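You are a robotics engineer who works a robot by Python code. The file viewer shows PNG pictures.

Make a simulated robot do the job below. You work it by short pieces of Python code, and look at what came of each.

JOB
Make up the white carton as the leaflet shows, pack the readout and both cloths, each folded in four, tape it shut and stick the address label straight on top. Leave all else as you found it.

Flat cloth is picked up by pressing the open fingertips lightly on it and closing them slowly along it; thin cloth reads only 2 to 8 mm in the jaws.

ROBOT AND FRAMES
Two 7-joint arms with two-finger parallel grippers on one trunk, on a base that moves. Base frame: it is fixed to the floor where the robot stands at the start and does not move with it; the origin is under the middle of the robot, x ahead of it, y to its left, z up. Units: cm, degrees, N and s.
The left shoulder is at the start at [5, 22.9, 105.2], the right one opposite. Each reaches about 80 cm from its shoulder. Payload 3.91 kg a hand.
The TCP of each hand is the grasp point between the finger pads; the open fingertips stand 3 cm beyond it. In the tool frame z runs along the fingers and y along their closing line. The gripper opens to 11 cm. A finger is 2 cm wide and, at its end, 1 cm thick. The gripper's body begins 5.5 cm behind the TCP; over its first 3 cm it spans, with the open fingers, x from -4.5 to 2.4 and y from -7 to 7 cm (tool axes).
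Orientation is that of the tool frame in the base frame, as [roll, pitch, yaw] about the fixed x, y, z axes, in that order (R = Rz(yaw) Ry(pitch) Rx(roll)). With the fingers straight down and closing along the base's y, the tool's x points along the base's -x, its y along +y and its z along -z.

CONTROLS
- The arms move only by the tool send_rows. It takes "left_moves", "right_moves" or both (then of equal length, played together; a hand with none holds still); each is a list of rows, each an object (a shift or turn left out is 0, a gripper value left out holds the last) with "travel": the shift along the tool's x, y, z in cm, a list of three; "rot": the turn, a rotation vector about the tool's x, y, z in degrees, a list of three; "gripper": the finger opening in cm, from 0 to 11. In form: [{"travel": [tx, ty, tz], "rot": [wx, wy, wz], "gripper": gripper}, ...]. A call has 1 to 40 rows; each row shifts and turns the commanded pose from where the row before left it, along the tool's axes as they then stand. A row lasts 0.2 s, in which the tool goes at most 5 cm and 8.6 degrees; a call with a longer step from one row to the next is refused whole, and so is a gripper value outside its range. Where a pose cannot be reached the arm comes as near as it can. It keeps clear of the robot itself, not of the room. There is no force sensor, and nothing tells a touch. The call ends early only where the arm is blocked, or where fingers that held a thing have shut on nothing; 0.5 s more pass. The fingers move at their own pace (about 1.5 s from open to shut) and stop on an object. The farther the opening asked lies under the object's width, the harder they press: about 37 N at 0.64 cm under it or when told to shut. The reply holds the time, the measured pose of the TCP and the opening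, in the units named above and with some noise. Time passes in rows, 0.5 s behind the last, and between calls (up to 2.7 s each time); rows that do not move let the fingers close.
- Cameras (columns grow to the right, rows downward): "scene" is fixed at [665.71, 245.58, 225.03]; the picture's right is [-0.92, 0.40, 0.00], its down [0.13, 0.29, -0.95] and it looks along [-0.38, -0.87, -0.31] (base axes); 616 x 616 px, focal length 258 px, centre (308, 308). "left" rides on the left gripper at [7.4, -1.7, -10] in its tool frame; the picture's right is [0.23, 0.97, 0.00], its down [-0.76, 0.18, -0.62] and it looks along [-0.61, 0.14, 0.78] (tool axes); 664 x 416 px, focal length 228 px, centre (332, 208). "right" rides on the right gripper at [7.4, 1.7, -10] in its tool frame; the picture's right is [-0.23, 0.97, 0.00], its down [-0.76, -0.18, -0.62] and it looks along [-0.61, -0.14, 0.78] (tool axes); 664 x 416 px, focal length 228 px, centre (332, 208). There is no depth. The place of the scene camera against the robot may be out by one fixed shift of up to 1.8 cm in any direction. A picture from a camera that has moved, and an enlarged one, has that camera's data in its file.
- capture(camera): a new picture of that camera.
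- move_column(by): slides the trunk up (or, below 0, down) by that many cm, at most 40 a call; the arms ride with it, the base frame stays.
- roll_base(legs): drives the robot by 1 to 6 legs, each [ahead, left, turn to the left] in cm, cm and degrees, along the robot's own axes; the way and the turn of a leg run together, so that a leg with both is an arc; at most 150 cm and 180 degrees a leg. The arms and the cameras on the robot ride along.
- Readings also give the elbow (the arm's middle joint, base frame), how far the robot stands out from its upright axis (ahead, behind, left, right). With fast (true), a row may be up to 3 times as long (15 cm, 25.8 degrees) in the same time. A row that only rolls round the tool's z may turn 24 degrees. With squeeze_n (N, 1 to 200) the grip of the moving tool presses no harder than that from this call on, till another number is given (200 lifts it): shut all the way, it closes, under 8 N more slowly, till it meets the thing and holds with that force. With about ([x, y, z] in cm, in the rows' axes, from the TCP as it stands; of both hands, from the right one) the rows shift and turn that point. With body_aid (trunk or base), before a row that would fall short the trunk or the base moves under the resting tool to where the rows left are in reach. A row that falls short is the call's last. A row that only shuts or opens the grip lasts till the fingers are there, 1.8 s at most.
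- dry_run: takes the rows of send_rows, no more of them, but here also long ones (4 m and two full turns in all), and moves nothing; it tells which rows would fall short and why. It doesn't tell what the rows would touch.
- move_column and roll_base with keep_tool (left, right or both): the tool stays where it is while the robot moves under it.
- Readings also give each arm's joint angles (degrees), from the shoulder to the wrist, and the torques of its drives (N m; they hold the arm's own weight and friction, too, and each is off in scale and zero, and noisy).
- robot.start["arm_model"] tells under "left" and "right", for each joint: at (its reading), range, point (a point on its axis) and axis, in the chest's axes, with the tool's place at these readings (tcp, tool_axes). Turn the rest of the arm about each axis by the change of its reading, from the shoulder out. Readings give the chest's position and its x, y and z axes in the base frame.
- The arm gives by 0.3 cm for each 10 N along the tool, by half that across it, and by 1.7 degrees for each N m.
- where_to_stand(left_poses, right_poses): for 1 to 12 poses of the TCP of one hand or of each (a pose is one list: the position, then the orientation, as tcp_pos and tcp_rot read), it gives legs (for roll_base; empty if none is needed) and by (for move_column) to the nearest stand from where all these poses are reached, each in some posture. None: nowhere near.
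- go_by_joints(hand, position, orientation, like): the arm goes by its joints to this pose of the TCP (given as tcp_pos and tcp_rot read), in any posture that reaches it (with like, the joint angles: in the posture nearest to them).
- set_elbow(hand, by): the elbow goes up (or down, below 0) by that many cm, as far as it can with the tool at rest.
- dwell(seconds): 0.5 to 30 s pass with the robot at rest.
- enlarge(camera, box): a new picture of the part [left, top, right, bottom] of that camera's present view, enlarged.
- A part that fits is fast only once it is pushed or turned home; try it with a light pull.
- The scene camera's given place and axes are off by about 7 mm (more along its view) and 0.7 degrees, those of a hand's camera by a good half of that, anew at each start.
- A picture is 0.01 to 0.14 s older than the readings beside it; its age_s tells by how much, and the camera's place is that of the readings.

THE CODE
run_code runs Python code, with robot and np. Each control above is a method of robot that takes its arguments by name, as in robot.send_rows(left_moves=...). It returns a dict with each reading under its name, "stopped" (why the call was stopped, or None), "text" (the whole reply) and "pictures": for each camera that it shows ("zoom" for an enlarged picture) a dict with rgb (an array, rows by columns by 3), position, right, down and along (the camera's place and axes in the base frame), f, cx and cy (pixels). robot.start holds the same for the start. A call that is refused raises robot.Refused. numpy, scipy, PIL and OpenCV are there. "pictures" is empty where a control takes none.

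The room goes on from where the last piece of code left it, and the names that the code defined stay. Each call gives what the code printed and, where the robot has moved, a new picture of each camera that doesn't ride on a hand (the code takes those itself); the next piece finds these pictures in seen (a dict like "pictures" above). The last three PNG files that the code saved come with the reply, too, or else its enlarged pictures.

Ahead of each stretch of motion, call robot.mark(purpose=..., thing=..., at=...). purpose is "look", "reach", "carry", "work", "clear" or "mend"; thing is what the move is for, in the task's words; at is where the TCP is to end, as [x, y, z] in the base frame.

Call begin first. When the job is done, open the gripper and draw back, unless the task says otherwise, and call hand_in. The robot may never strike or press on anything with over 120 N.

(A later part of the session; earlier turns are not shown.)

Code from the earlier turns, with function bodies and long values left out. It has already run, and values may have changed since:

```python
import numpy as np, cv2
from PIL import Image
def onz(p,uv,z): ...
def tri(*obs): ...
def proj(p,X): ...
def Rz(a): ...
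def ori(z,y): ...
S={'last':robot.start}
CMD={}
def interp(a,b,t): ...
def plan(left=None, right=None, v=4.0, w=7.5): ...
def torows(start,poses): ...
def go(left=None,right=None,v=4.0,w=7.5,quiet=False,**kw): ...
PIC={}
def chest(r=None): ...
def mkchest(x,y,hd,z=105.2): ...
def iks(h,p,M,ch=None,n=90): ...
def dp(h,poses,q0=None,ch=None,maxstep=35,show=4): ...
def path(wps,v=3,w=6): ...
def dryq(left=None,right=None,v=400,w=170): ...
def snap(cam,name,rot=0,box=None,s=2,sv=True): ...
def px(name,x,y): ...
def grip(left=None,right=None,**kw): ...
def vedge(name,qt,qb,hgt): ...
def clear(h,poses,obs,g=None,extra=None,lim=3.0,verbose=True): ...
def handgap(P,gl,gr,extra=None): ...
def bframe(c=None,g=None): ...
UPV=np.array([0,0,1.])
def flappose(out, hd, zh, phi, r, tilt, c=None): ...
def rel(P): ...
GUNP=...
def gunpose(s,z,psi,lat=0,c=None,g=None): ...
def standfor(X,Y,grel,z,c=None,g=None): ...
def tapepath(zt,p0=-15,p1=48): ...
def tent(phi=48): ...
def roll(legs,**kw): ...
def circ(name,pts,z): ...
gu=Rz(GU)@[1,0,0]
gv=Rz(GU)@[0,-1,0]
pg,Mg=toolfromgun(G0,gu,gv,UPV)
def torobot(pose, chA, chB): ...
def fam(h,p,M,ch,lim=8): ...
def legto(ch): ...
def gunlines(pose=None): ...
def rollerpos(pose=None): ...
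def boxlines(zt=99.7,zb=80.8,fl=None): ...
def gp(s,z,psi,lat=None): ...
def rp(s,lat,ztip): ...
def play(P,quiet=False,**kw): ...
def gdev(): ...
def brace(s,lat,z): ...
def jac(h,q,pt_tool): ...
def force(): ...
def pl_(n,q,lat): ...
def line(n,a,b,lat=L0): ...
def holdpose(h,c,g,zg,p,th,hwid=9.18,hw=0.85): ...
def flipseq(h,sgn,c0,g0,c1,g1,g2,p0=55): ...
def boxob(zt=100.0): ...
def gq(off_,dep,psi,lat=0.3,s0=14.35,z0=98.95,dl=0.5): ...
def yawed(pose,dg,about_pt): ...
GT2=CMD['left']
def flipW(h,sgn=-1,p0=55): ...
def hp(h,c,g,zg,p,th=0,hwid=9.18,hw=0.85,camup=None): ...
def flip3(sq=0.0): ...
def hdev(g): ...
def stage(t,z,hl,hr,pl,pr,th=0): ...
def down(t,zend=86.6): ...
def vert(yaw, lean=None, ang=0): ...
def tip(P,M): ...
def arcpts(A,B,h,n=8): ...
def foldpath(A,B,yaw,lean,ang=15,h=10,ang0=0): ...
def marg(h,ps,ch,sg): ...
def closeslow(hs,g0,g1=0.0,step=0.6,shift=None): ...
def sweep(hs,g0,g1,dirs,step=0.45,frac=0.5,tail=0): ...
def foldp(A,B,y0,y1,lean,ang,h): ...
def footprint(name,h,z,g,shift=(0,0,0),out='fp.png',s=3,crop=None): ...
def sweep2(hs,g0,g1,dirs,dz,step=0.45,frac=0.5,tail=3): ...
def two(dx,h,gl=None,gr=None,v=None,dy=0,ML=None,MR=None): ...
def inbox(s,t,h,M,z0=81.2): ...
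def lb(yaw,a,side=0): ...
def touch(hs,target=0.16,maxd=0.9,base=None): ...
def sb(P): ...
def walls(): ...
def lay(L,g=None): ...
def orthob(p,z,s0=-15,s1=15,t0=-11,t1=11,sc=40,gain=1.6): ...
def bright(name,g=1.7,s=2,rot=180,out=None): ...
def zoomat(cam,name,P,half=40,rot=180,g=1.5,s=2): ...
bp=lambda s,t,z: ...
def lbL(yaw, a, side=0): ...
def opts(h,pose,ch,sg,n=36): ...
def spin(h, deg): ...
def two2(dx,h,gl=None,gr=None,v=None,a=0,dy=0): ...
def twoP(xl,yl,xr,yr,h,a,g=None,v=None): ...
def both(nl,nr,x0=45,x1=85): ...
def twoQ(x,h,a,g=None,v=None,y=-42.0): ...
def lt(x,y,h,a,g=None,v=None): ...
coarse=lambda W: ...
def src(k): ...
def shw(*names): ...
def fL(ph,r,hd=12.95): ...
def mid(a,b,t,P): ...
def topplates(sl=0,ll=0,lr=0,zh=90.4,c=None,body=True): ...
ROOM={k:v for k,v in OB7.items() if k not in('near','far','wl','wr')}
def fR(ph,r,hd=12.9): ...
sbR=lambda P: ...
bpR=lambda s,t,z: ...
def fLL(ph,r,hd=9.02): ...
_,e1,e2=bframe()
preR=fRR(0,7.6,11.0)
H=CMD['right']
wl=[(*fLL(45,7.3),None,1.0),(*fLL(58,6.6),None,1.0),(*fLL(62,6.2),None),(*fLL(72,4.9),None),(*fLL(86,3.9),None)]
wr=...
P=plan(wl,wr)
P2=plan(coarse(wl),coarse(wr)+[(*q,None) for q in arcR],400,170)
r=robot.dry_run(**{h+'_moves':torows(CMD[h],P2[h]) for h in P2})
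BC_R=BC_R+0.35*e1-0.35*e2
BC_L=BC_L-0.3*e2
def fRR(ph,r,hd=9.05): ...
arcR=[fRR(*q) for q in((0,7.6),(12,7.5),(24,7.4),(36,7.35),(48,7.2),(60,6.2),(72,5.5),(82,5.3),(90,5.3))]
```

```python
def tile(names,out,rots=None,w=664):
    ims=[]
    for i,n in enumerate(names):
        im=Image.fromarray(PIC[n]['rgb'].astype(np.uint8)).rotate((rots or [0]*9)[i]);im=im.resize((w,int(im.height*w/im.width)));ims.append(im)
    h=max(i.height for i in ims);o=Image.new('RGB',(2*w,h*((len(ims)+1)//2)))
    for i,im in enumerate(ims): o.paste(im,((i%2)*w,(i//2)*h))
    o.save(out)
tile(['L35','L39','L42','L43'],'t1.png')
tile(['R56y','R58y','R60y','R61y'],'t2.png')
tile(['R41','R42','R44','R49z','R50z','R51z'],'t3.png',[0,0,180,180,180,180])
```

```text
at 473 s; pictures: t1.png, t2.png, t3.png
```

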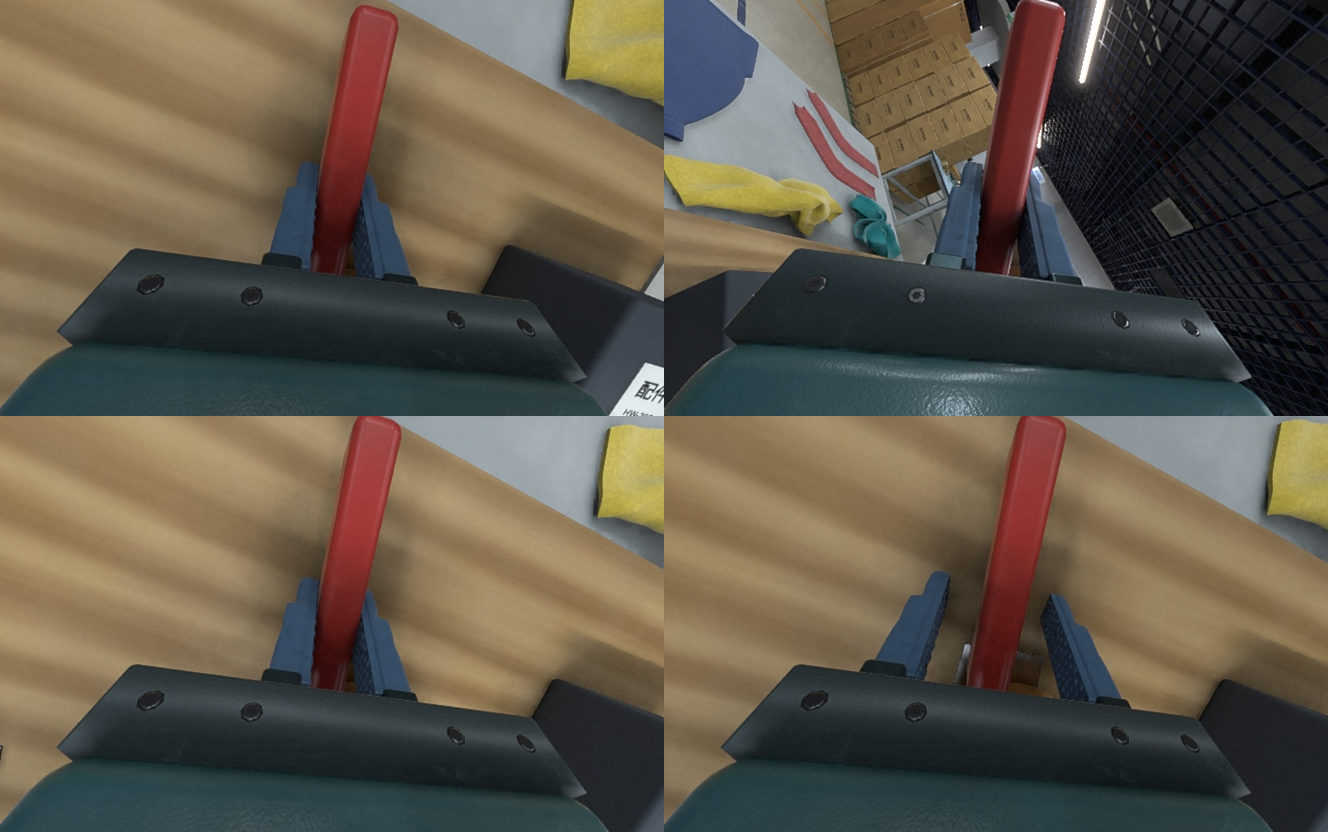

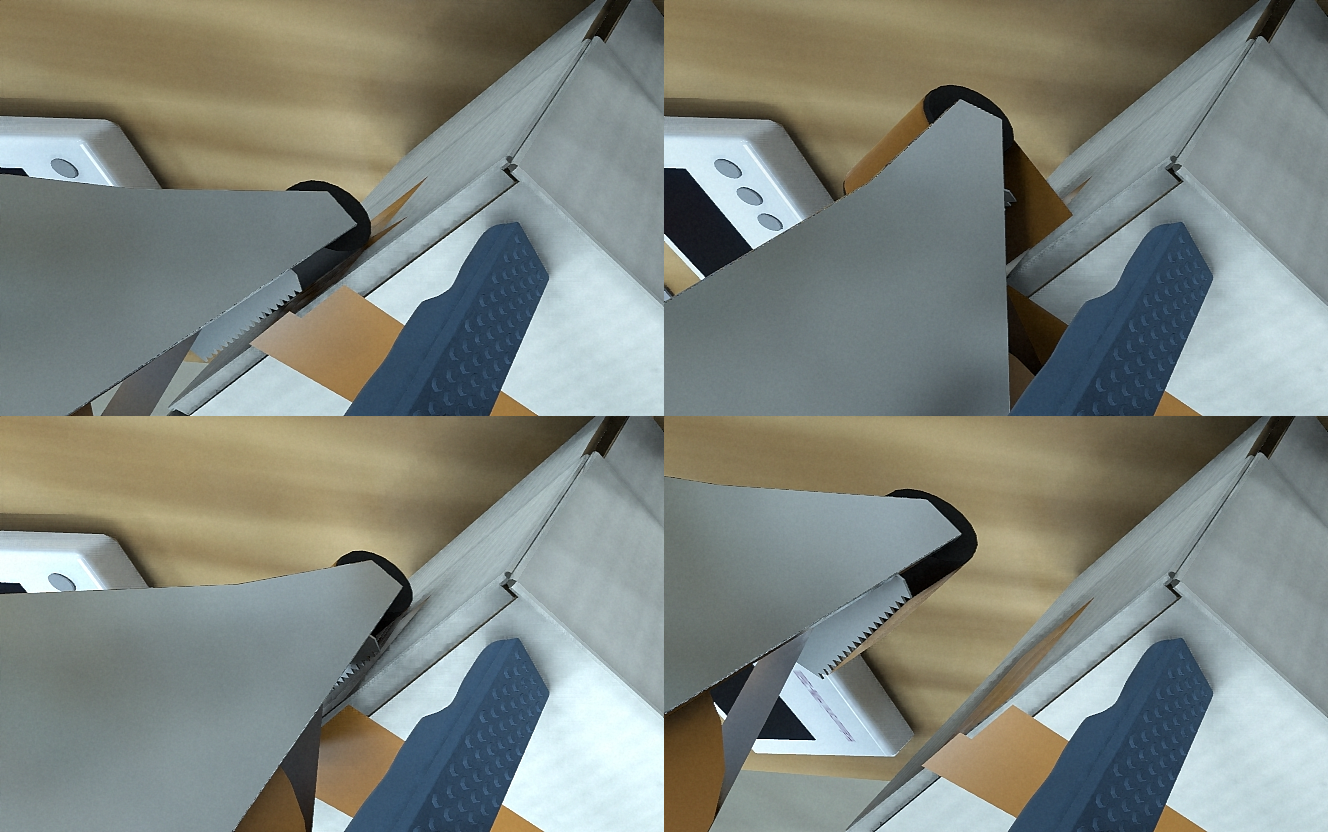

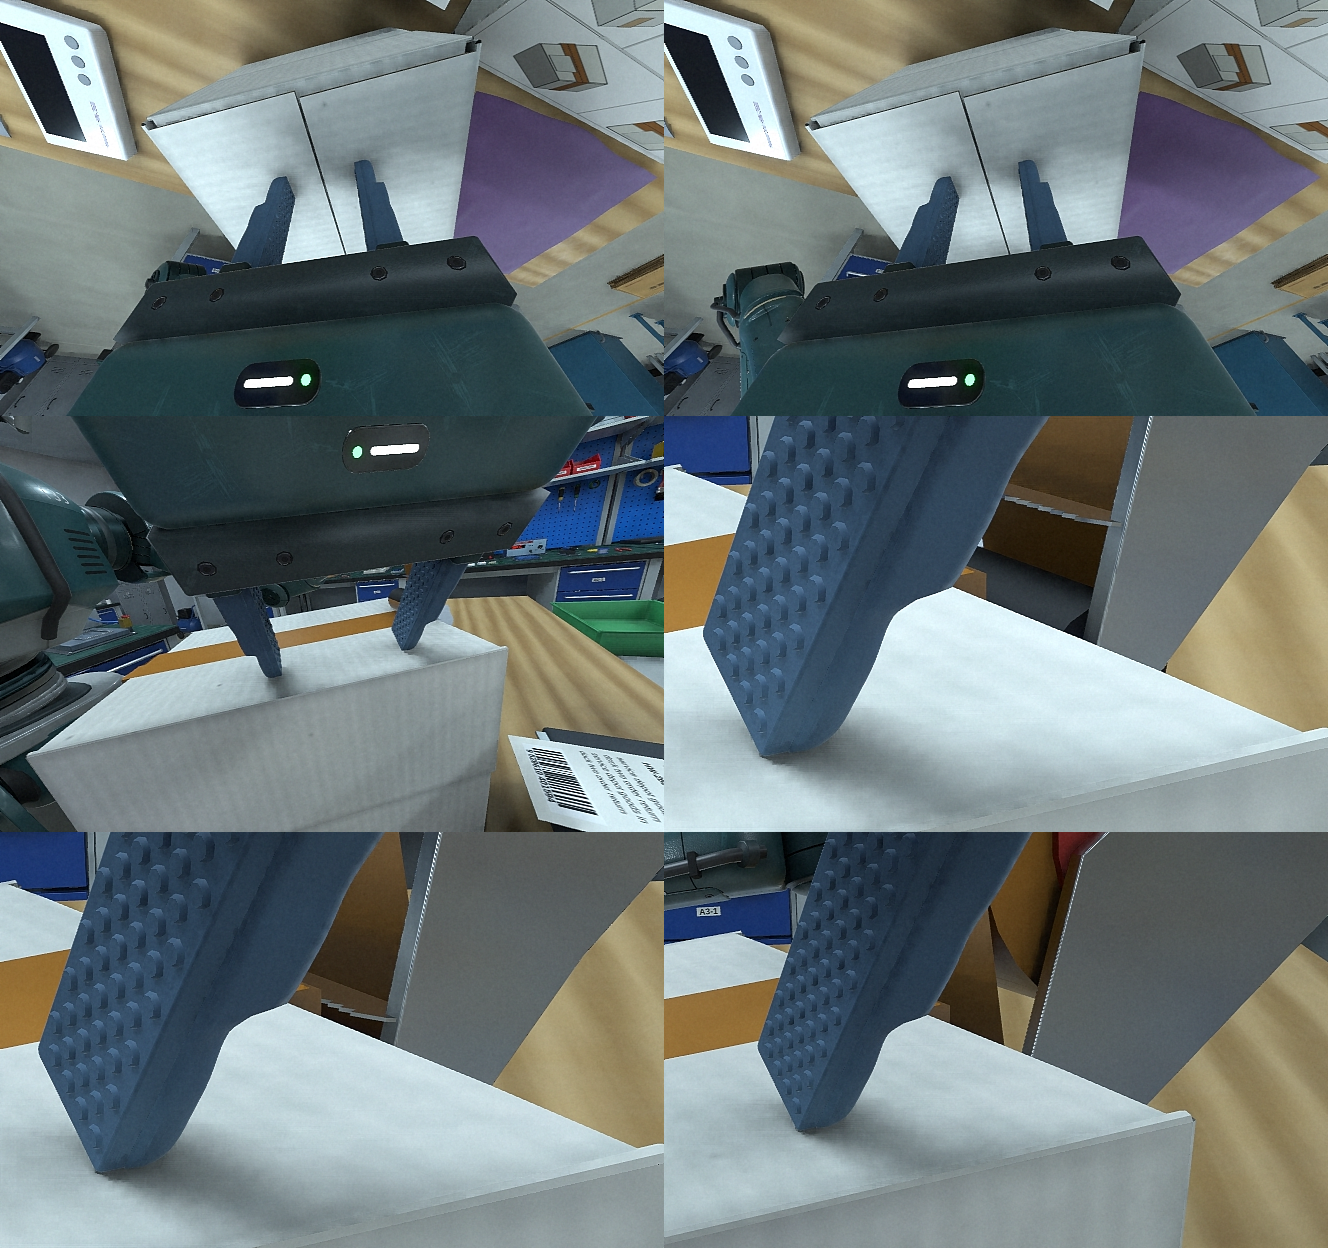

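```python
DZ=-9.45
def tapeposes(dz=DZ):
    z0=98.95+dz
    return [gp(-16,101+dz,-10),gp(-14.25,94.0+dz,-10),gp(-14,99+dz,-10),gp(-12,100.6+dz,-10),gp(-3,100.4+dz,-10),gp(4,100.2+dz,22),gp(11.5,99.8+dz,54),gp(15,99.5+dz,54),gp(14.3,93.7+dz,54),gq(-0.8,5,38,z0=z0)]
tp=tapeposes()
MS=ori([0,0,-1],np.cross([0,0,-1],e1));ML=Rz(-20)@MS
rposes=[(bpR(7,0,93.5),MS),(bpR(8.95,-12.7,93.3),ML)]
res=[]
for x,y,hd in((22.2,-14.95,-0.3),(19,-12,0),(17,-15,0),(15,-15,0),(15.2,-8.5,-1.4),(15.2,-12,0),(13,-12,0),(17,-8,0),(17,-18,0),(20,-19,0)):
    for z in(105.3,111,116):
        ch=mkchest(x,y,hd,z)
        m=[round(marg('left',[q],ch,1)) for q in tp]
        print((x,y,hd,z),m,'R',[round(marg('right',[q],ch,-1)) for q in rposes])
print(standfor(49.5,-3,22,105.3))
```

```text
(22.2, -14.95, -0.3, 105.3) [-1, -1, -1, -1, 3, 28, 62, 62, 61, 61] R [24, 30]
(22.2, -14.95, -0.3, 111) [-1, 1, -1, -1, 6, 30, 64, 60, 58, 62] R [25, 35]
(22.2, -14.95, -0.3, 116) [-1, 8, 1, 0, 11, 33, 62, 58, 55, 61] R [24, 35]
(19, -12, 0, 105.3) [-1, 1, -1, -1, 12, 36, 57, 52, 52, 57] R [26, 28]
(19, -12, 0, 111) [-1, 8, 2, 3, 14, 38, 56, 51, 48, 55] R [26, 32]
(19, -12, 0, 116) [4, 15, 8, 8, 19, 41, 54, 47, 39, 52] R [27, 33]
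(17, -15, 0, 105.3) [-1, 1, -1, -1, 14, 40, 56, 46, 45, 57] R [17, 25]
(17, -15, 0, 111) [-1, 7, 2, 3, 16, 42, 55, 42, 37, 55] R [18, 27]
(17, -15, 0, 116) [3, 14, 8, 8, 21, 46, 53, 34, 23, 50] R [18, 27]
(15, -15, 0, 105.3) [-1, 4, 1, 3, 18, 46, 53, 34, 33, 53] R [13, 17]
(15, -15, 0, 111) [1, 10, 5, 6, 20, 47, 49, 27, 18, 49] R [14, 19]
(15, -15, 0, 116) [6, 17, 10, 11, 25, 51, 43, -1, -1, 40] R [14, 19]
(15.2, -8.5, -1.4, 105.3) [5, 10, 8, 9, 21, 46, 49, 39, 38, 49] R [19, 18]
(15.2, -8.5, -1.4, 111) [8, 16, 11, 12, 23, 48, 47, 34, 28, 46] R [21, 19]
(15.2, -8.5, -1.4, 116) [12, 22, 16, 16, 27, 51, 44, 23, -1, 43] R [20, 19]
(15.2, -12, 0, 105.3) [1, 7, 4, 6, 19, 46, 50, 36, 35, 50] R [20, 20]
(15.2, -12, 0, 111) [4, 13, 8, 9, 22, 48, 48, 30, 22, 48] R [21, 22]
(15.2, -12, 0, 116) [9, 19, 13, 13, 26, 51, 44, 16, -1, 41] R [21, 22]
(13, -12, 0, 105.3) [5, 10, 8, 10, 24, 52, 43, -1, -1, 45] R [13, -1]
(13, -12, 0, 111) [8, 16, 11, 13, 26, 53, 38, -1, -1, 38] R [14, -1]
(13, -12, 0, 116) [12, 22, 16, 17, 30, 52, 30, -1, -1, 25] R [14, -1]
(17, -8, 0, 105.3) [4, 9, 7, 8, 19, 43, 49, 43, 43, 49] R [24, 24]
(17, -8, 0, 111) [7, 15, 10, 11, 22, 45, 48, 41, 37, 47] R [26, 26]
(17, -8, 0, 116) [12, 21, 15, 15, 26, 48, 45, 34, 22, 44] R [26, 26]
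(17, -18, 0, 105.3) [-1, -1, -1, -1, 12, 40, 59, 45, 44, 60] R [10, 19]
(17, -18, 0, 111) [-1, 5, -1, 1, 15, 42, 57, 40, 35, 57] R [11, 21]
(17, -18, 0, 116) [0, 12, 5, 6, 19, 45, 52, 32, 19, 49] R [11, 20]
(20, -19, 0, 105.3) [-1, -1, -1, -1, 6, 33, 66, 58, 58, 66] R [14, 25]
(20, -19, 0, 111) [-1, 0, -1, -1, 9, 35, 64, 55, 51, 64] R [14, 26]
(20, -19, 0, 116) [-1, 8, 0, 0, 14, 38, 62, 49, 42, 60] R [14, 26]
(array([ 15.39,  -8.75, 105.3 ]), array([[ 1.  ,  0.02,  0.  ],
       [-0.02,  1.  , -0.  ],
       [-0.  ,  0.  ,  1.  ]]))
at 473 s; pictures: none, as the robot has not moved
```

```python
chA=chest();chT=mkchest(16.5,-7.5,0,110.95)
hovR=(bpR(7,0,103.0),MS);hovRA=torobot(hovR,chA,chT);print(hovRA[0],sbR(hovRA[0]))
preG=(GT2[0]+np.array([-2.2,-0.5,8.0]),GT2[1])
relL=[fLL(ph,r_) for ph,r_ in((78,3.9),(64,3.9),(50,3.9),(38,3.9))]
relR=[fRR(ph,r_) for ph,r_ in((80,5.3),(65,5.3),(50,5.5),(38,7.0))]
wl=[(*q,None,1.3) for q in relL]+[(relL[-1][0]+3*e2+e1+[0,0,2.5],relL[-1][1],6.0),(np.array([77,8.5,98.]),interp(relL[-1],preG,0.5)[1],None),(*preG,None)]
wr=[(*q,None,1.3) for q in relR]+[(relR[-1][0]-2.5*e2+[0,0,3],relR[-1][1],7.8),(bpR(5,-10.5,104),interp(relR[-1],hovRA,0.5)[1],None),(*hovRA,None)]
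P=plan(wl,wr);print(len(P['left']))
TENT=topplates(88,45,45);TENT_R=topplates(88,45,45,zh=90.7,c=BC_R)
k=len(plan(wl[:5],wr[:5])['left'])
clear('left',P['left'][k-1:],dict(ROOM,**TENT),g=6);clear('right',P['right'][k-1:],dict(ROOM,**TENT_R),g=7.8);handgap(P,6,7.8)
dp('left',path([CMD['left']]+[w[:2] for w in wl]+[GT2]),S['last']['left_joint angles'],show=6);dp('right',path([CMD['right']]+[w[:2] for w in wr]),S['last']['right_joint angles'],show=6)
P2=plan(coarse(wl)+[(*GT2,None)],coarse(wr),400,170)
r=robot.dry_run(**{h+'_moves':torows(CMD[h],P2[h]) for h in P2});print(r['text'])
```

```text
[ 77.47 -17.53 103.03] [  9.71  -8.86 103.03]
23
left clearance {('finger', 'gun'): (2.2, 14)} of 15
right clearance all > 3 of 15
hand to hand (4.9, 0)
left way found, least margin 15
   0 [62. -6. 93.] [  98.   57. -107.  127.  -93.   34.   90.] [ 45.  33. 113.] 17
   6 [61. -1. 98.] [ 109.   68. -110.  129.  -76.   39.   74.] [ 40.  36. 115.] 15
   12 [75.  7. 98.] [ 108.   56. -107.  101.  -78.   57.   60.] [ 45.  33. 116.] 40
   18 [90.  9. 93.] [ 103.   27. -120.   61.  -84.   55.   49.] [ 55.  21. 117.] 27
   22 [94. 10. 84.] [  88.   13. -121.   31.  -80.   50.   36.] [ 58.  13. 109.] 26
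right way found, least margin 19
   0 [ 67. -17.  94.] [ 78.  33. -78.  92. 113. -72. -56.] [ 54. -53. 106.] 43
   6 [ 69. -22. 101.] [ 88.  38. -79.  89. 123. -79. -60.] [ 53. -55. 111.] 36
   12 [ 72. -21. 103.] [ 94.  24. -81.  72. 118. -95. -90.] [ 56. -49. 114.] 20
   18 [ 75. -20. 104.] [ 107.   13. -100.   60.  122.  -94. -125.] [ 57. -43. 120.] 21
   24 [ 77. -18. 103.] [ 105.    7.  -95.   58.  105.  -95. -150.] [ 57. -39. 119.] 20
every row is in reach
at 473 s; pictures: scene
```

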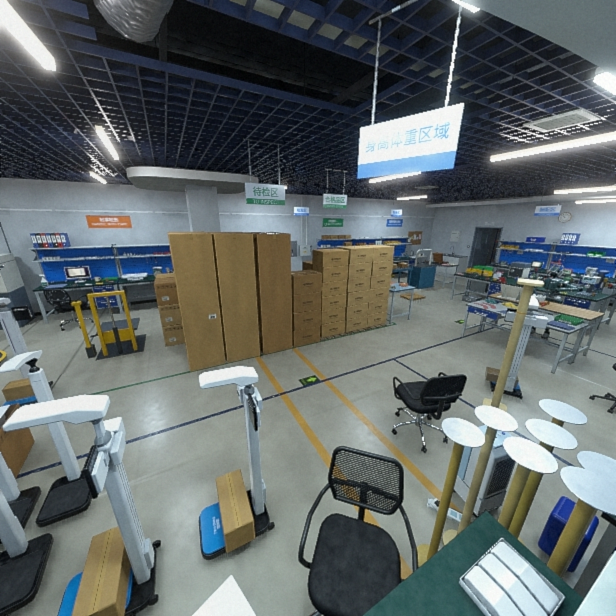

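```python
robot.mark(purpose='reach',thing='tape gun',at=[float(x) for x in GT2[0]])
play(P)
snap('left','l12',rot=0);snap('right','r12',rot=0)
```

```text
left [92.25  9.52 91.49] [179.8 -26.9  13.8] open 5.94 | off cmd [-0.02 -0.01 -0.16] 0.2 | q [96.4, 23.0, -111.3, 51.0, -92.5, 59.2, 45.9] elbow [56.28, 18.4, 113.39]
right [ 77.5  -17.49 102.98] [179.7   0.1  20.9] open 7.77 | off cmd [ 0.03  0.04 -0.05] 0.4 | q [97.8, 6.4, -80.9, 57.7, 91.1, -102.7, -148.8] elbow [57.91, -39.3, 115.4]
t 478.4 base [21.87, -14.72, -0.3] chest [22.21, -14.95, 110.87] stopped None
at 478 s; pictures: scene, l12.png, r12.png
```

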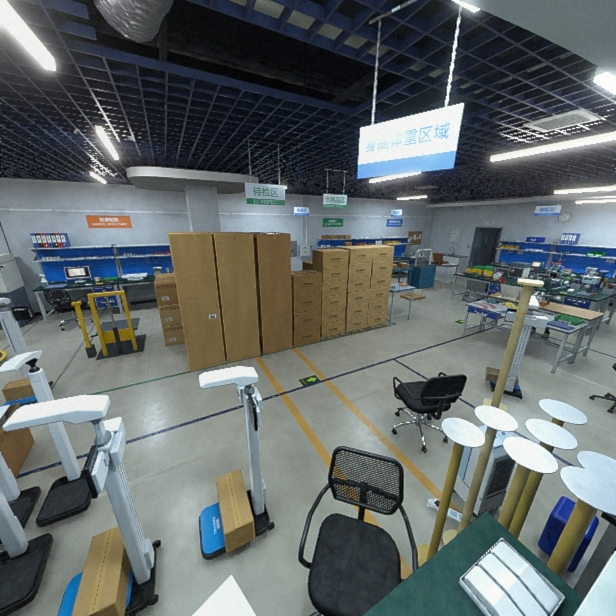

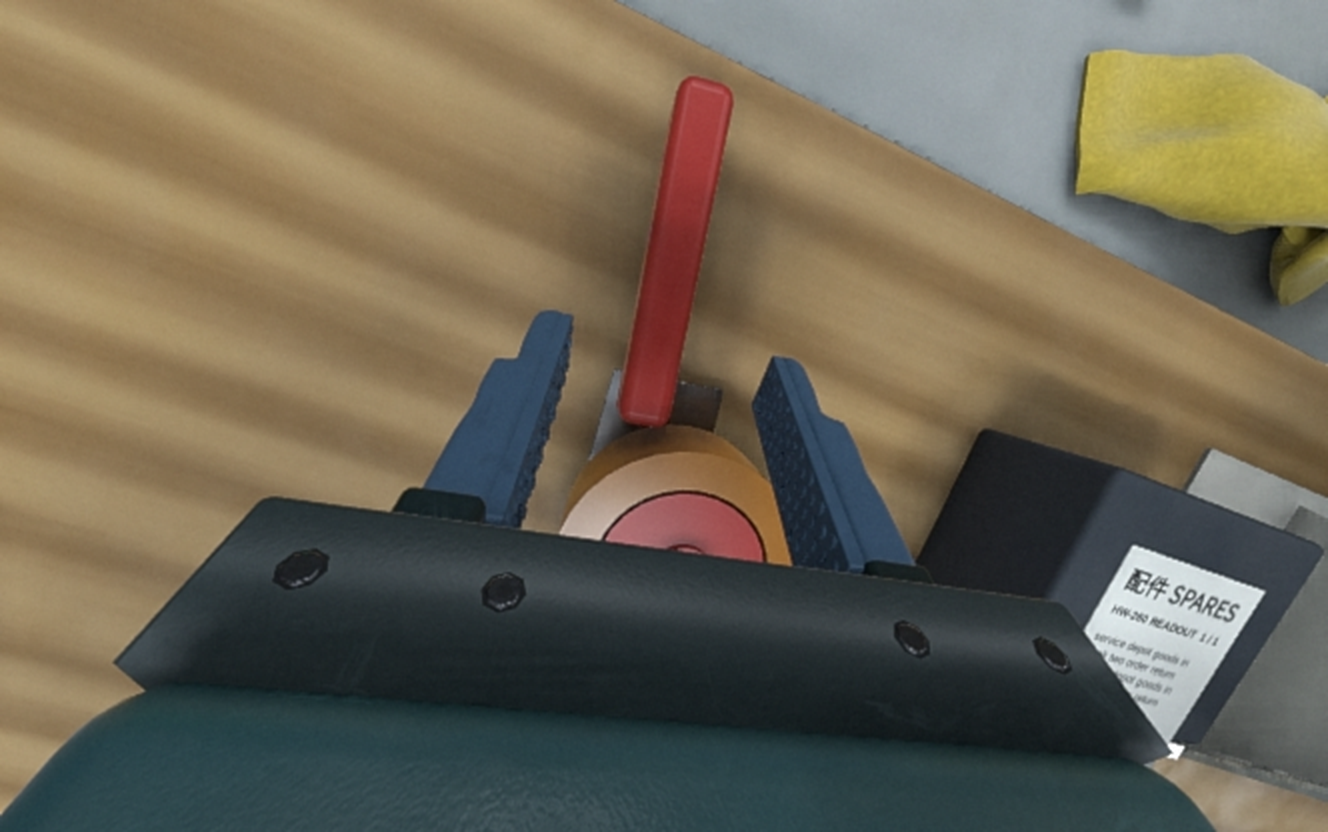

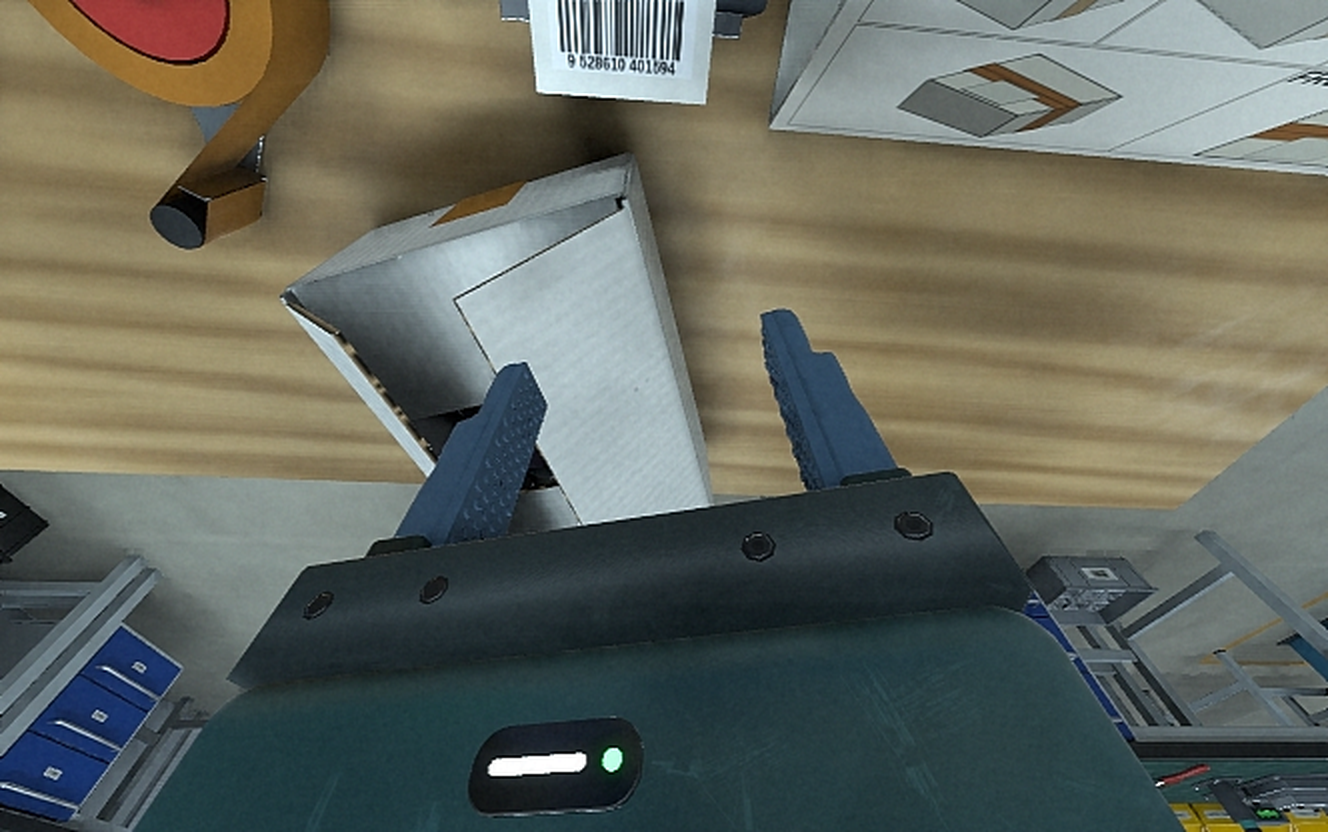

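```python
def handle(name,z=85.1):
    p=PIC[name];u=Rz(13.8)@[1,0,0];v=Rz(13.8)@[0,1,0];O=np.array([GT2[0][0],GT2[0][1],z])
    us=np.arange(-6,12,0.025);vs=np.arange(3,-3,-0.025);V,U=np.meshgrid(vs,us,indexing='ij')
    P_=O+U[...,None]*u+V[...,None]*v;uv=(proj(p,P_)-0.5).astype(np.float32)
    im=cv2.remap(p['rgb'].astype(np.uint8),uv[...,0],uv[...,1],cv2.INTER_CUBIC);f=im.astype(float)
    m=(f[...,0]>1.9*f[...,1])&(f[...,0]>50)
    out=[]
    for uu in(3,5,7):
        k=np.where(m[:,np.argmin(abs(us-uu))])[0];out.append((round(vs[k].mean(),2),round(np.ptp(vs[k]),2)))
    k=np.where(m[np.argmin(abs(vs-out[-1][0]))])[0]
    print(name,out,'ends',us[k].min().round(2),us[k].max().round(2))
    return im
ims=[handle(n) for n in('L42','L43','l12')]
Image.fromarray(np.vstack(ims)).save('h.png')
for n in('L42','L43','l12'): print(PIC[n]['position'])
print('far end',tri(px('l12',706,82),(PIC['L43'],(378,4))))
```

```text
L42 [(np.float64(0.09), np.float64(2.02)), (np.float64(0.06), np.float64(2.02)), (np.float64(0.06), np.float64(2.02))] ends -2.82 9.13
L43 [(np.float64(0.11), np.float64(1.97)), (np.float64(0.11), np.float64(1.97)), (np.float64(0.11), np.float64(1.97))] ends -2.87 8.8
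l12 [(np.float64(0.01), np.float64(2.02)), (np.float64(0.01), np.float64(2.02)), (np.float64(0.0), np.float64(2.0))] ends -3.8 8.88
[96.27 12.36 95.57]
[96.24 12.35 95.24]
[ 94.18  11.84 103.03]
far end (array([103.66,  12.25,  83.81]), [0.02, 0.02])
at 478 s; pictures: h.png
```

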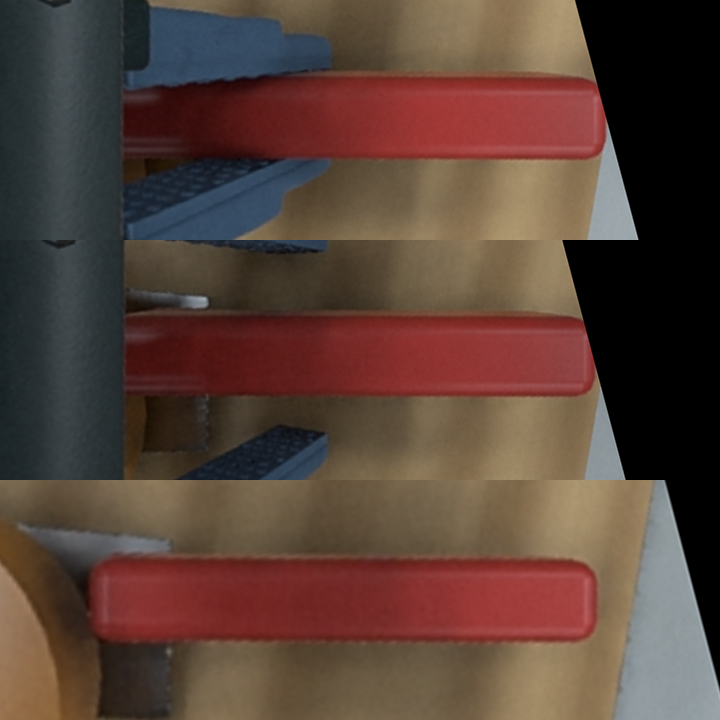

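```python
pgr=GT2[0]-0.08*(Rz(13.8)@[0,1,0])+[0,0,0.08]
go([(pgr+[-0.8,-0.2,3],GT2[1],None,3),(pgr,GT2[1],None,1.5)],quiet=True)
grip(left=0,squeeze_n=200)
snap('left','l13',rot=0,sv=False)
def handleT(name,zt=-1.3):
    # the handle's top in the tool's own frame: plane 1.3 above the TCP along the gun's w
    p=PIC[name];Mc=np.stack([p['right'],p['down'],p['along']],1)
    Mt=np.array([[0.23,0.97,0.0],[-0.76,0.18,-0.62],[-0.61,0.14,0.78]]).T
    M=Mc@np.linalg.inv(Mt);P0=np.array(p['position'])-M@[7.4,-1.7,-10]
    u=np.cos(np.radians(27))*M[:,0]+np.sin(np.radians(27))*M[:,2];w=np.sin(np.radians(27))*M[:,0]-np.cos(np.radians(27))*M[:,2];v=np.cross(w,u)
    us=np.arange(-6,12,0.025);vs=np.arange(3,-3,-0.025);V,U=np.meshgrid(vs,us,indexing='ij')
    P_=P0-zt*w+U[...,None]*u+V[...,None]*v;uv=(proj(p,P_)-0.5).astype(np.float32)
    im=cv2.remap(p['rgb'].astype(np.uint8),uv[...,0],uv[...,1],cv2.INTER_CUBIC);f=im.astype(float)
    m=(f[...,0]>1.9*f[...,1])&(f[...,0]>50);out=[]
    for uu in(3,5,7):
        k=np.where(m[:,np.argmin(abs(us-uu))])[0];out.append((float(round(vs[k].mean(),2)),float(round(np.ptp(vs[k]),2))))
    k=np.where(m[np.argmin(abs(vs-out[-1][0]))])[0]
    print(name,out,'far end',us[k].max().round(2));return im
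Image.fromarray(np.vstack([handleT(n) for n in('L35','L38','L39','L42','l13')])).save('h.png')
```

```text
left [94.55  9.96 83.59] [179.8 -26.9  13.8] open 2.18 | off cmd [ 0.06  0.01 -0.14] 0.2 | q [85.0, 14.3, -109.2, 30.9, -90.6, 52.5, 36.3] elbow [57.5, 13.79, 107.6]
right [ 77.53 -17.54 102.94] [179.8   0.1  20.7] open 7.77 | off cmd [ 0.06 -0.01 -0.09] 0.2 | q [97.8, 6.4, -80.9, 57.7, 91.2, -102.7, -148.7] elbow [57.91, -39.3, 115.4]
t 480.8 base [21.87, -14.72, -0.3] chest [22.23, -14.96, 110.87] stopped None
L35 [(-0.07, 2.1), (-0.06, 2.07), (-0.04, 2.07)] far end 8.73
L38 [(-0.09, 2.02), (-0.09, 1.85), (-0.14, 1.85)] far end 8.83
L39 [(0.06, 1.72), (-0.02, 2.15), (-0.03, 2.17)] far end 8.83
L42 [(-0.11, 2.12), (-0.1, 2.1), (-0.07, 2.1)] far end 9.05
l13 [(-0.14, 2.17), (-0.14, 2.12), (-0.11, 2.12)] far end 8.93
at 481 s; pictures: scene, h.png
```

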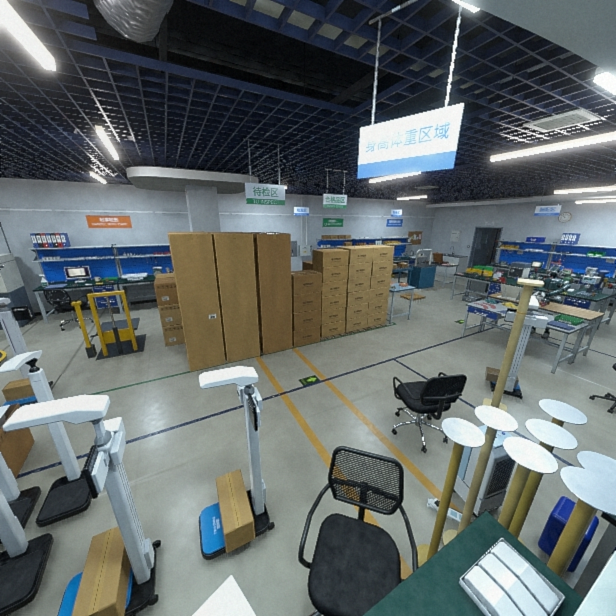

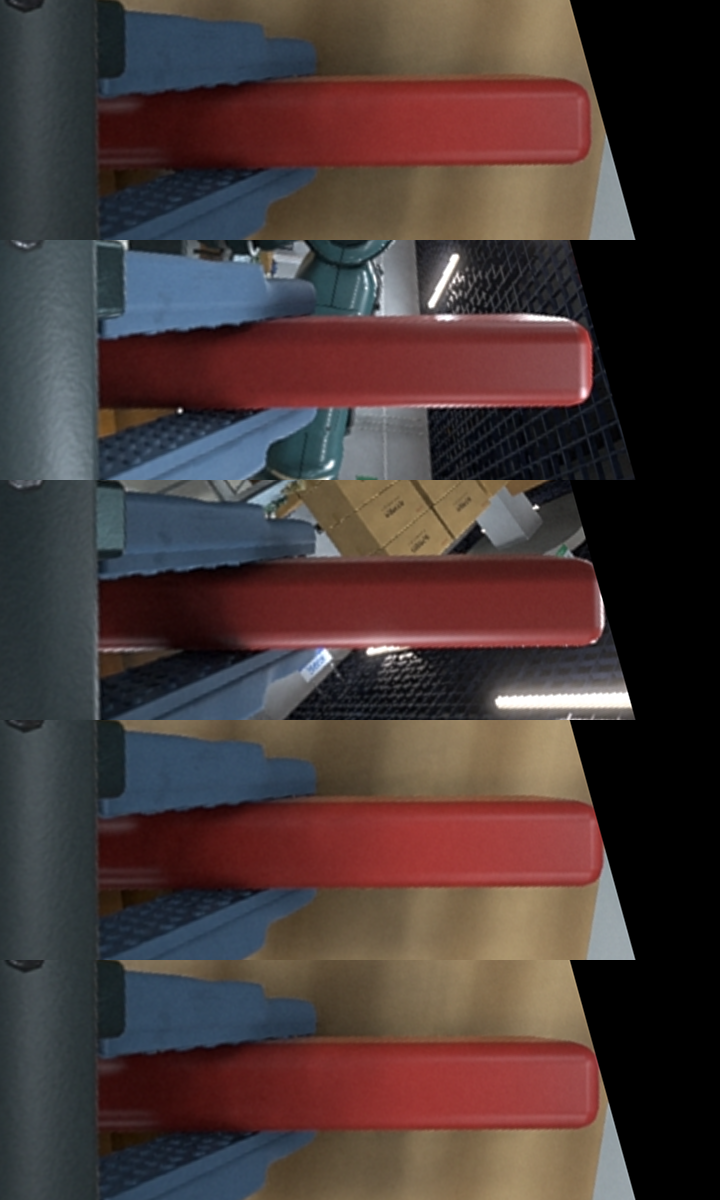

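```python
GRIP=[20.2,4.0,0.72];G0=pg-GRIP[0]*gu-GRIP[1]*gv-GRIP[2]*UPV
GUNT={k:((G0+P_@np.stack([gu,gv,UPV],1).T)-pg)@Mg for k,P_ in GUNP.items()};rt=(G0-pg)@Mg
print('roller now',rollerpos(), 'from right cam',onz(*px('r12',178,227),86.1))
ROOM2={k:v for k,v in ROOM.items() if k!='gun'}
readyT=gp(-10,100.5,-5,1.5);ready=torobot(readyT,chest(),chT);print(ready[0],sb(rollerpos(ready)))
g0=CMD['left']
def byroller(Pr,M): return np.array(Pr,float)-M@rt,M
wl=[(g0[0]+[-1,0.3,5],g0[1],None,2.0),(*byroller([69,5,97],interp(g0,ready,0.35)[1]),None),(*byroller([62,-9,101],interp(g0,ready,0.75)[1]),None),(*ready,None)]
P=plan(wl,w=6.5);print(len(P['left']))
clear('left',P['left'][2:],dict(ROOM2,**TENT),extra=GUNT,lim=6)
handgap({'left':P['left'],'right':[CMD['right']]*len(P['left'])},2.2,7.8,GUNT)
o=dp('left',P['left'],S['last']['left_joint angles'],None,show=5)
o2=dp('left',path([readyT,gp(-14.5,96,-9,0.5)]+tapeposes()),o[-1][0],chT,show=6)
dryq(coarse(wl))
```

```text
roller now [73.98  9.06 82.89] from right cam [74.41  9.4  86.1 ]
[ 55.02 -23.83 120.19] [ -7.23  -7.45 100.42]
23
left clearance {('finger', 'table'): (4.8, 0), ('roller', 'table'): (4.7, 0), ('roll', 'table'): (4.7, 0), ('blade', 'table'): (4.7, 0), ('plate', 'table'): (4.4, 0), ('handle', 'table'): (5.5, 0), ('roll', 'body'): (2.8, 3), ('roll', 'sF'): (2.9, 3), ('roll', 'lL'): (1.5, 5), ('plate', 'body'): (3.3, 4), ('blade', 'body'): (5.0, 5), ('plate', 'sF'): (3.5, 4), ('plate', 'lL'): (3.3, 4), ('blade', 'lL'): (3.3, 13), ('blade', 'sF'): (5.4, 5), ('roller', 'body'): (5.1, 10), ('roller', 'lL'): (2.1, 14), ('roll', 'lR'): (5.9, 6), ('roller', 'sF'): (4.9, 11), ('roller', 'lR'): (1.8, 17), ('blade', 'lR'): (4.2, 17), ('plate', 'lR'): (5.3, 17), ('body', 'chest'): (4.8, 20)} of 21
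hand to hand (0.4, 13)
left way found, least margin 8
   0 [94. 10. 85.] [  86.   17. -105.   36.  -96.   56.   39.] [ 57.  15. 108.] 34
   5 [90.  6. 97.] [  86.   36.  -82.   76. -117.   62.   50.] [ 53.  25. 109.] 47
   10 [ 83.  -2. 110.] [  73.   40.  -53.  103. -128.   61.   47.] [ 51.  27. 105.] 36
   15 [ 70. -11. 118.] [  56.   31.  -34.  127. -140.   57.   43.] [51. 23. 97.] 17
   20 [ 59. -20. 120.] [  45.   14.  -39.  136. -153.   41.   29.] [50. 14. 90.] 8
   22 [ 55. -24. 120.] [  40.    9.  -45.  134. -153.   30.   18.] [48. 11. 88.] 10
left way found, least margin 0
   0 [ 49. -16. 120.] [  40.    9.  -45.  134. -153.   30.   18.] [43. 19. 88.] 10
   6 [ 43. -20. 108.] [  15.    9.  -57.  133. -149.   15.  -17.] [31. 19. 81.] 11
   12 [ 48. -18. 110.] [  17.    6.  -45.  130. -120.   22.  -39.] [32. 17. 82.] 14
   18 [ 62. -13. 111.] [ 28.  10. -33. 112. -86.  22. -49.] [38. 20. 85.] 32
   24 [ 77.  -8. 109.] [ 41.  11. -29.  88. -72.  21. -34.] [43. 20. 89.] 34
   30 [ 90.  -3. 105.] [ 57.   6. -25.  49. -55.  31. -36.] [49. 18. 96.] 29
   36 [ 86.  -4. 103.] [ 48.   1. -15.  56. -60.  39. -54.] [46. 16. 92.] 24
DRY: every row is in reach
at 481 s; pictures: scene
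```

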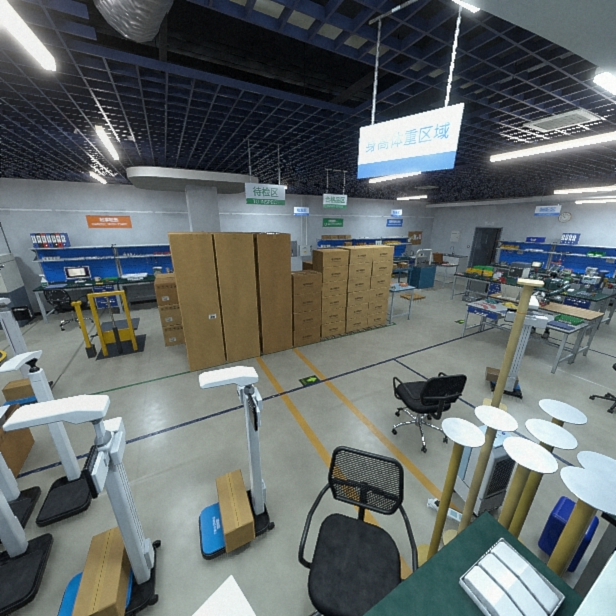

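```python
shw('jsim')
def fam2(h,pose,ch,lim=3,n=36):
    Q,E,mg=iks(h,*pose,ch,n=n)
    for sg in(1,-1):
        k=[i for i in np.argsort(E[:,2]) if mg[i]>lim and np.sign(Q[i,5])==sg and abs(Q[i,2])<147 and Q[i,1]<100]
        for i in k[::2]: print('    ',np.round(Q[i]),np.round(E[i]),round(mg[i]))
for nm,q in(('ready',readyT),('wall',gp(-14.25,84.6,-10)),('edge',gp(-12,91.2,-10)),('mid',gp(-3,91,-10)),('far',gp(14.3,85.5,54))):
    print(nm,'wrist',(q[0]-19*q[1][:,2]).round(1));fam2('left',q,chT)
```

```text
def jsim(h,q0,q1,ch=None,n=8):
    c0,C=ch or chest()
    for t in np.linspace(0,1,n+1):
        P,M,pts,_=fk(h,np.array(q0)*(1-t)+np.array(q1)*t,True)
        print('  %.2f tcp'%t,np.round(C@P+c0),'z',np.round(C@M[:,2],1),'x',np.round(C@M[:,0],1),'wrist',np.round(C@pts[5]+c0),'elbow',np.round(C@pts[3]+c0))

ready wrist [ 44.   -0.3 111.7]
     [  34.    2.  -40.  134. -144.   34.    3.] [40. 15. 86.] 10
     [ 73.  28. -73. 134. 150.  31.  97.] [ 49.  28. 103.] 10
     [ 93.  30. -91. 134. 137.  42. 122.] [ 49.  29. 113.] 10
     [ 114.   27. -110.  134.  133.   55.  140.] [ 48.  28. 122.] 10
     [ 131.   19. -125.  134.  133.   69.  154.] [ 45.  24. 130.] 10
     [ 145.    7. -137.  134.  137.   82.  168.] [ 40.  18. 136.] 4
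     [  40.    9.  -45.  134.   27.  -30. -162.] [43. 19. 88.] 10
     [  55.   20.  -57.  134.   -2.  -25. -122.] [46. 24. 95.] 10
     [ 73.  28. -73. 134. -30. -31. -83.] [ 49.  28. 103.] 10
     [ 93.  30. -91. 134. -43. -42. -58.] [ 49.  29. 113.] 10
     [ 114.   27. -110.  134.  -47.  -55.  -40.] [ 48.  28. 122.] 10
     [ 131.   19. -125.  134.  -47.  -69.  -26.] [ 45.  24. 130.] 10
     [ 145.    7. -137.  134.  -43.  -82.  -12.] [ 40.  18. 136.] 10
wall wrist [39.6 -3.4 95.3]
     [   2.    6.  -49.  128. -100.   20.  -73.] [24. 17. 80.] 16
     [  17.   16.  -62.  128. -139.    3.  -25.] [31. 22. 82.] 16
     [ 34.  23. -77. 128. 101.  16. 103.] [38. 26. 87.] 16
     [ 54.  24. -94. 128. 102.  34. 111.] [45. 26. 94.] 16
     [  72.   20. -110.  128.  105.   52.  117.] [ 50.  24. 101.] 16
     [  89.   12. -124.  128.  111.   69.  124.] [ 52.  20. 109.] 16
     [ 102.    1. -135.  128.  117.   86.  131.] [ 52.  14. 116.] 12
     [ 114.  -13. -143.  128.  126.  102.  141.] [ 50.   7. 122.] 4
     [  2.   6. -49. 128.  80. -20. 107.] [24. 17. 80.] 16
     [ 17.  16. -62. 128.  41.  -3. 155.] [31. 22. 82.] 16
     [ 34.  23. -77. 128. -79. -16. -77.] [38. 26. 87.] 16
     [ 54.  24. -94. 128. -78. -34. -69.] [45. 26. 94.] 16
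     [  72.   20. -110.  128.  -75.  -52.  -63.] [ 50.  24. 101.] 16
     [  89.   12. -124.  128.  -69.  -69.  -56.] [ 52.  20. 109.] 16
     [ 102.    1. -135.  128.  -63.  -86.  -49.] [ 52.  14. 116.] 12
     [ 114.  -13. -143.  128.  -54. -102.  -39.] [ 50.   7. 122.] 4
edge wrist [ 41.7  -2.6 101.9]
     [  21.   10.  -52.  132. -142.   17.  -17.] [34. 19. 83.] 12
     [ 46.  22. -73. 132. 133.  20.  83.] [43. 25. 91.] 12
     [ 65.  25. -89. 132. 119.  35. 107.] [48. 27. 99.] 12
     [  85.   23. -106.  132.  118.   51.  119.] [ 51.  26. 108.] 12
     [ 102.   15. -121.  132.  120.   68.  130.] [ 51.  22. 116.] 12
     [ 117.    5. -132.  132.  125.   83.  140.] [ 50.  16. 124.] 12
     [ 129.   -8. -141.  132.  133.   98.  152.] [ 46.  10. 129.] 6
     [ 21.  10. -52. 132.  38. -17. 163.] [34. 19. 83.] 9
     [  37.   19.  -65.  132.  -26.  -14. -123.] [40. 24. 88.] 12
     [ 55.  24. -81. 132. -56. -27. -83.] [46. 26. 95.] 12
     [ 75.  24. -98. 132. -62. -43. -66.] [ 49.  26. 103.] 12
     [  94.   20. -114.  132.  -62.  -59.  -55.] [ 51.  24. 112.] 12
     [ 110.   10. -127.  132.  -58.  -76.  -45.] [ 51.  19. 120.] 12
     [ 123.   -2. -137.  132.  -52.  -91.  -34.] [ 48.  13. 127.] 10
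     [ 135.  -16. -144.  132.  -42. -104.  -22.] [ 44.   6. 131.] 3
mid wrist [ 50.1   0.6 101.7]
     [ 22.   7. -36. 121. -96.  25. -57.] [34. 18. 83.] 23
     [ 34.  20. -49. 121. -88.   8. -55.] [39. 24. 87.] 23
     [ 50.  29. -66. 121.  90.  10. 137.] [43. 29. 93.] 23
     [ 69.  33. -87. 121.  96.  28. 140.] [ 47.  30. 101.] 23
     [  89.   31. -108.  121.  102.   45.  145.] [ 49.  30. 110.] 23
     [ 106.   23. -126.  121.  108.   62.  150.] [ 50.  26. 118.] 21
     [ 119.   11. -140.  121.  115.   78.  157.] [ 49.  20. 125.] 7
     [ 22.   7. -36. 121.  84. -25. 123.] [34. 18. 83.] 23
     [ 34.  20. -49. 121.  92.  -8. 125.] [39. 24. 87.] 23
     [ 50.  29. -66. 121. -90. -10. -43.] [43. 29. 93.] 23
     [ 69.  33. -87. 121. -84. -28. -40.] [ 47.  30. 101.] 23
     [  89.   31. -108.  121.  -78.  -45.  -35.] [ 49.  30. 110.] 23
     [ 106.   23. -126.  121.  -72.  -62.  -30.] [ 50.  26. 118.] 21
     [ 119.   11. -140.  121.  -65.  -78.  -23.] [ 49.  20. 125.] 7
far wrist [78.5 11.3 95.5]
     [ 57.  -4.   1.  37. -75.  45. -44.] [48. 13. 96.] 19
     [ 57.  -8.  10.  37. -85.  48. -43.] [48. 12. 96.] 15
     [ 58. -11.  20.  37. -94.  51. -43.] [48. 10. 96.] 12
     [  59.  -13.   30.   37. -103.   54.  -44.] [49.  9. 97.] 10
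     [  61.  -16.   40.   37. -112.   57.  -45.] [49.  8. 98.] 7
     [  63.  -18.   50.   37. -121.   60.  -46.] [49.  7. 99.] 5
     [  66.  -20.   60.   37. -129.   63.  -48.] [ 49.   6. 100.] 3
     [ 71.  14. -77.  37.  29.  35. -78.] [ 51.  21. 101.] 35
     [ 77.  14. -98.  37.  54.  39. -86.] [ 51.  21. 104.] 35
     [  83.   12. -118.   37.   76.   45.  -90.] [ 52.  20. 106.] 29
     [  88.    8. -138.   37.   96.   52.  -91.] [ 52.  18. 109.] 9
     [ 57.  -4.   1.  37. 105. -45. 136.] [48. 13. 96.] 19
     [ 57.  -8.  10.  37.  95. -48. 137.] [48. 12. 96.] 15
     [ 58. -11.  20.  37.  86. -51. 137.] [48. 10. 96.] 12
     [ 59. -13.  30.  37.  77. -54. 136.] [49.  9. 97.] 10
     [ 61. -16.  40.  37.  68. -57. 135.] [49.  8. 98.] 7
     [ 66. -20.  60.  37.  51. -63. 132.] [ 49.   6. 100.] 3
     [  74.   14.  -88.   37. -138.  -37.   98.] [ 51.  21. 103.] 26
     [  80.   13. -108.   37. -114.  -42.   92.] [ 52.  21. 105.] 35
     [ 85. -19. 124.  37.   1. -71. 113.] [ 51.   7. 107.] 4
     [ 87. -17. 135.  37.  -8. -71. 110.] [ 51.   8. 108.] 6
at 481 s; pictures: none, as the robot has not moved
```

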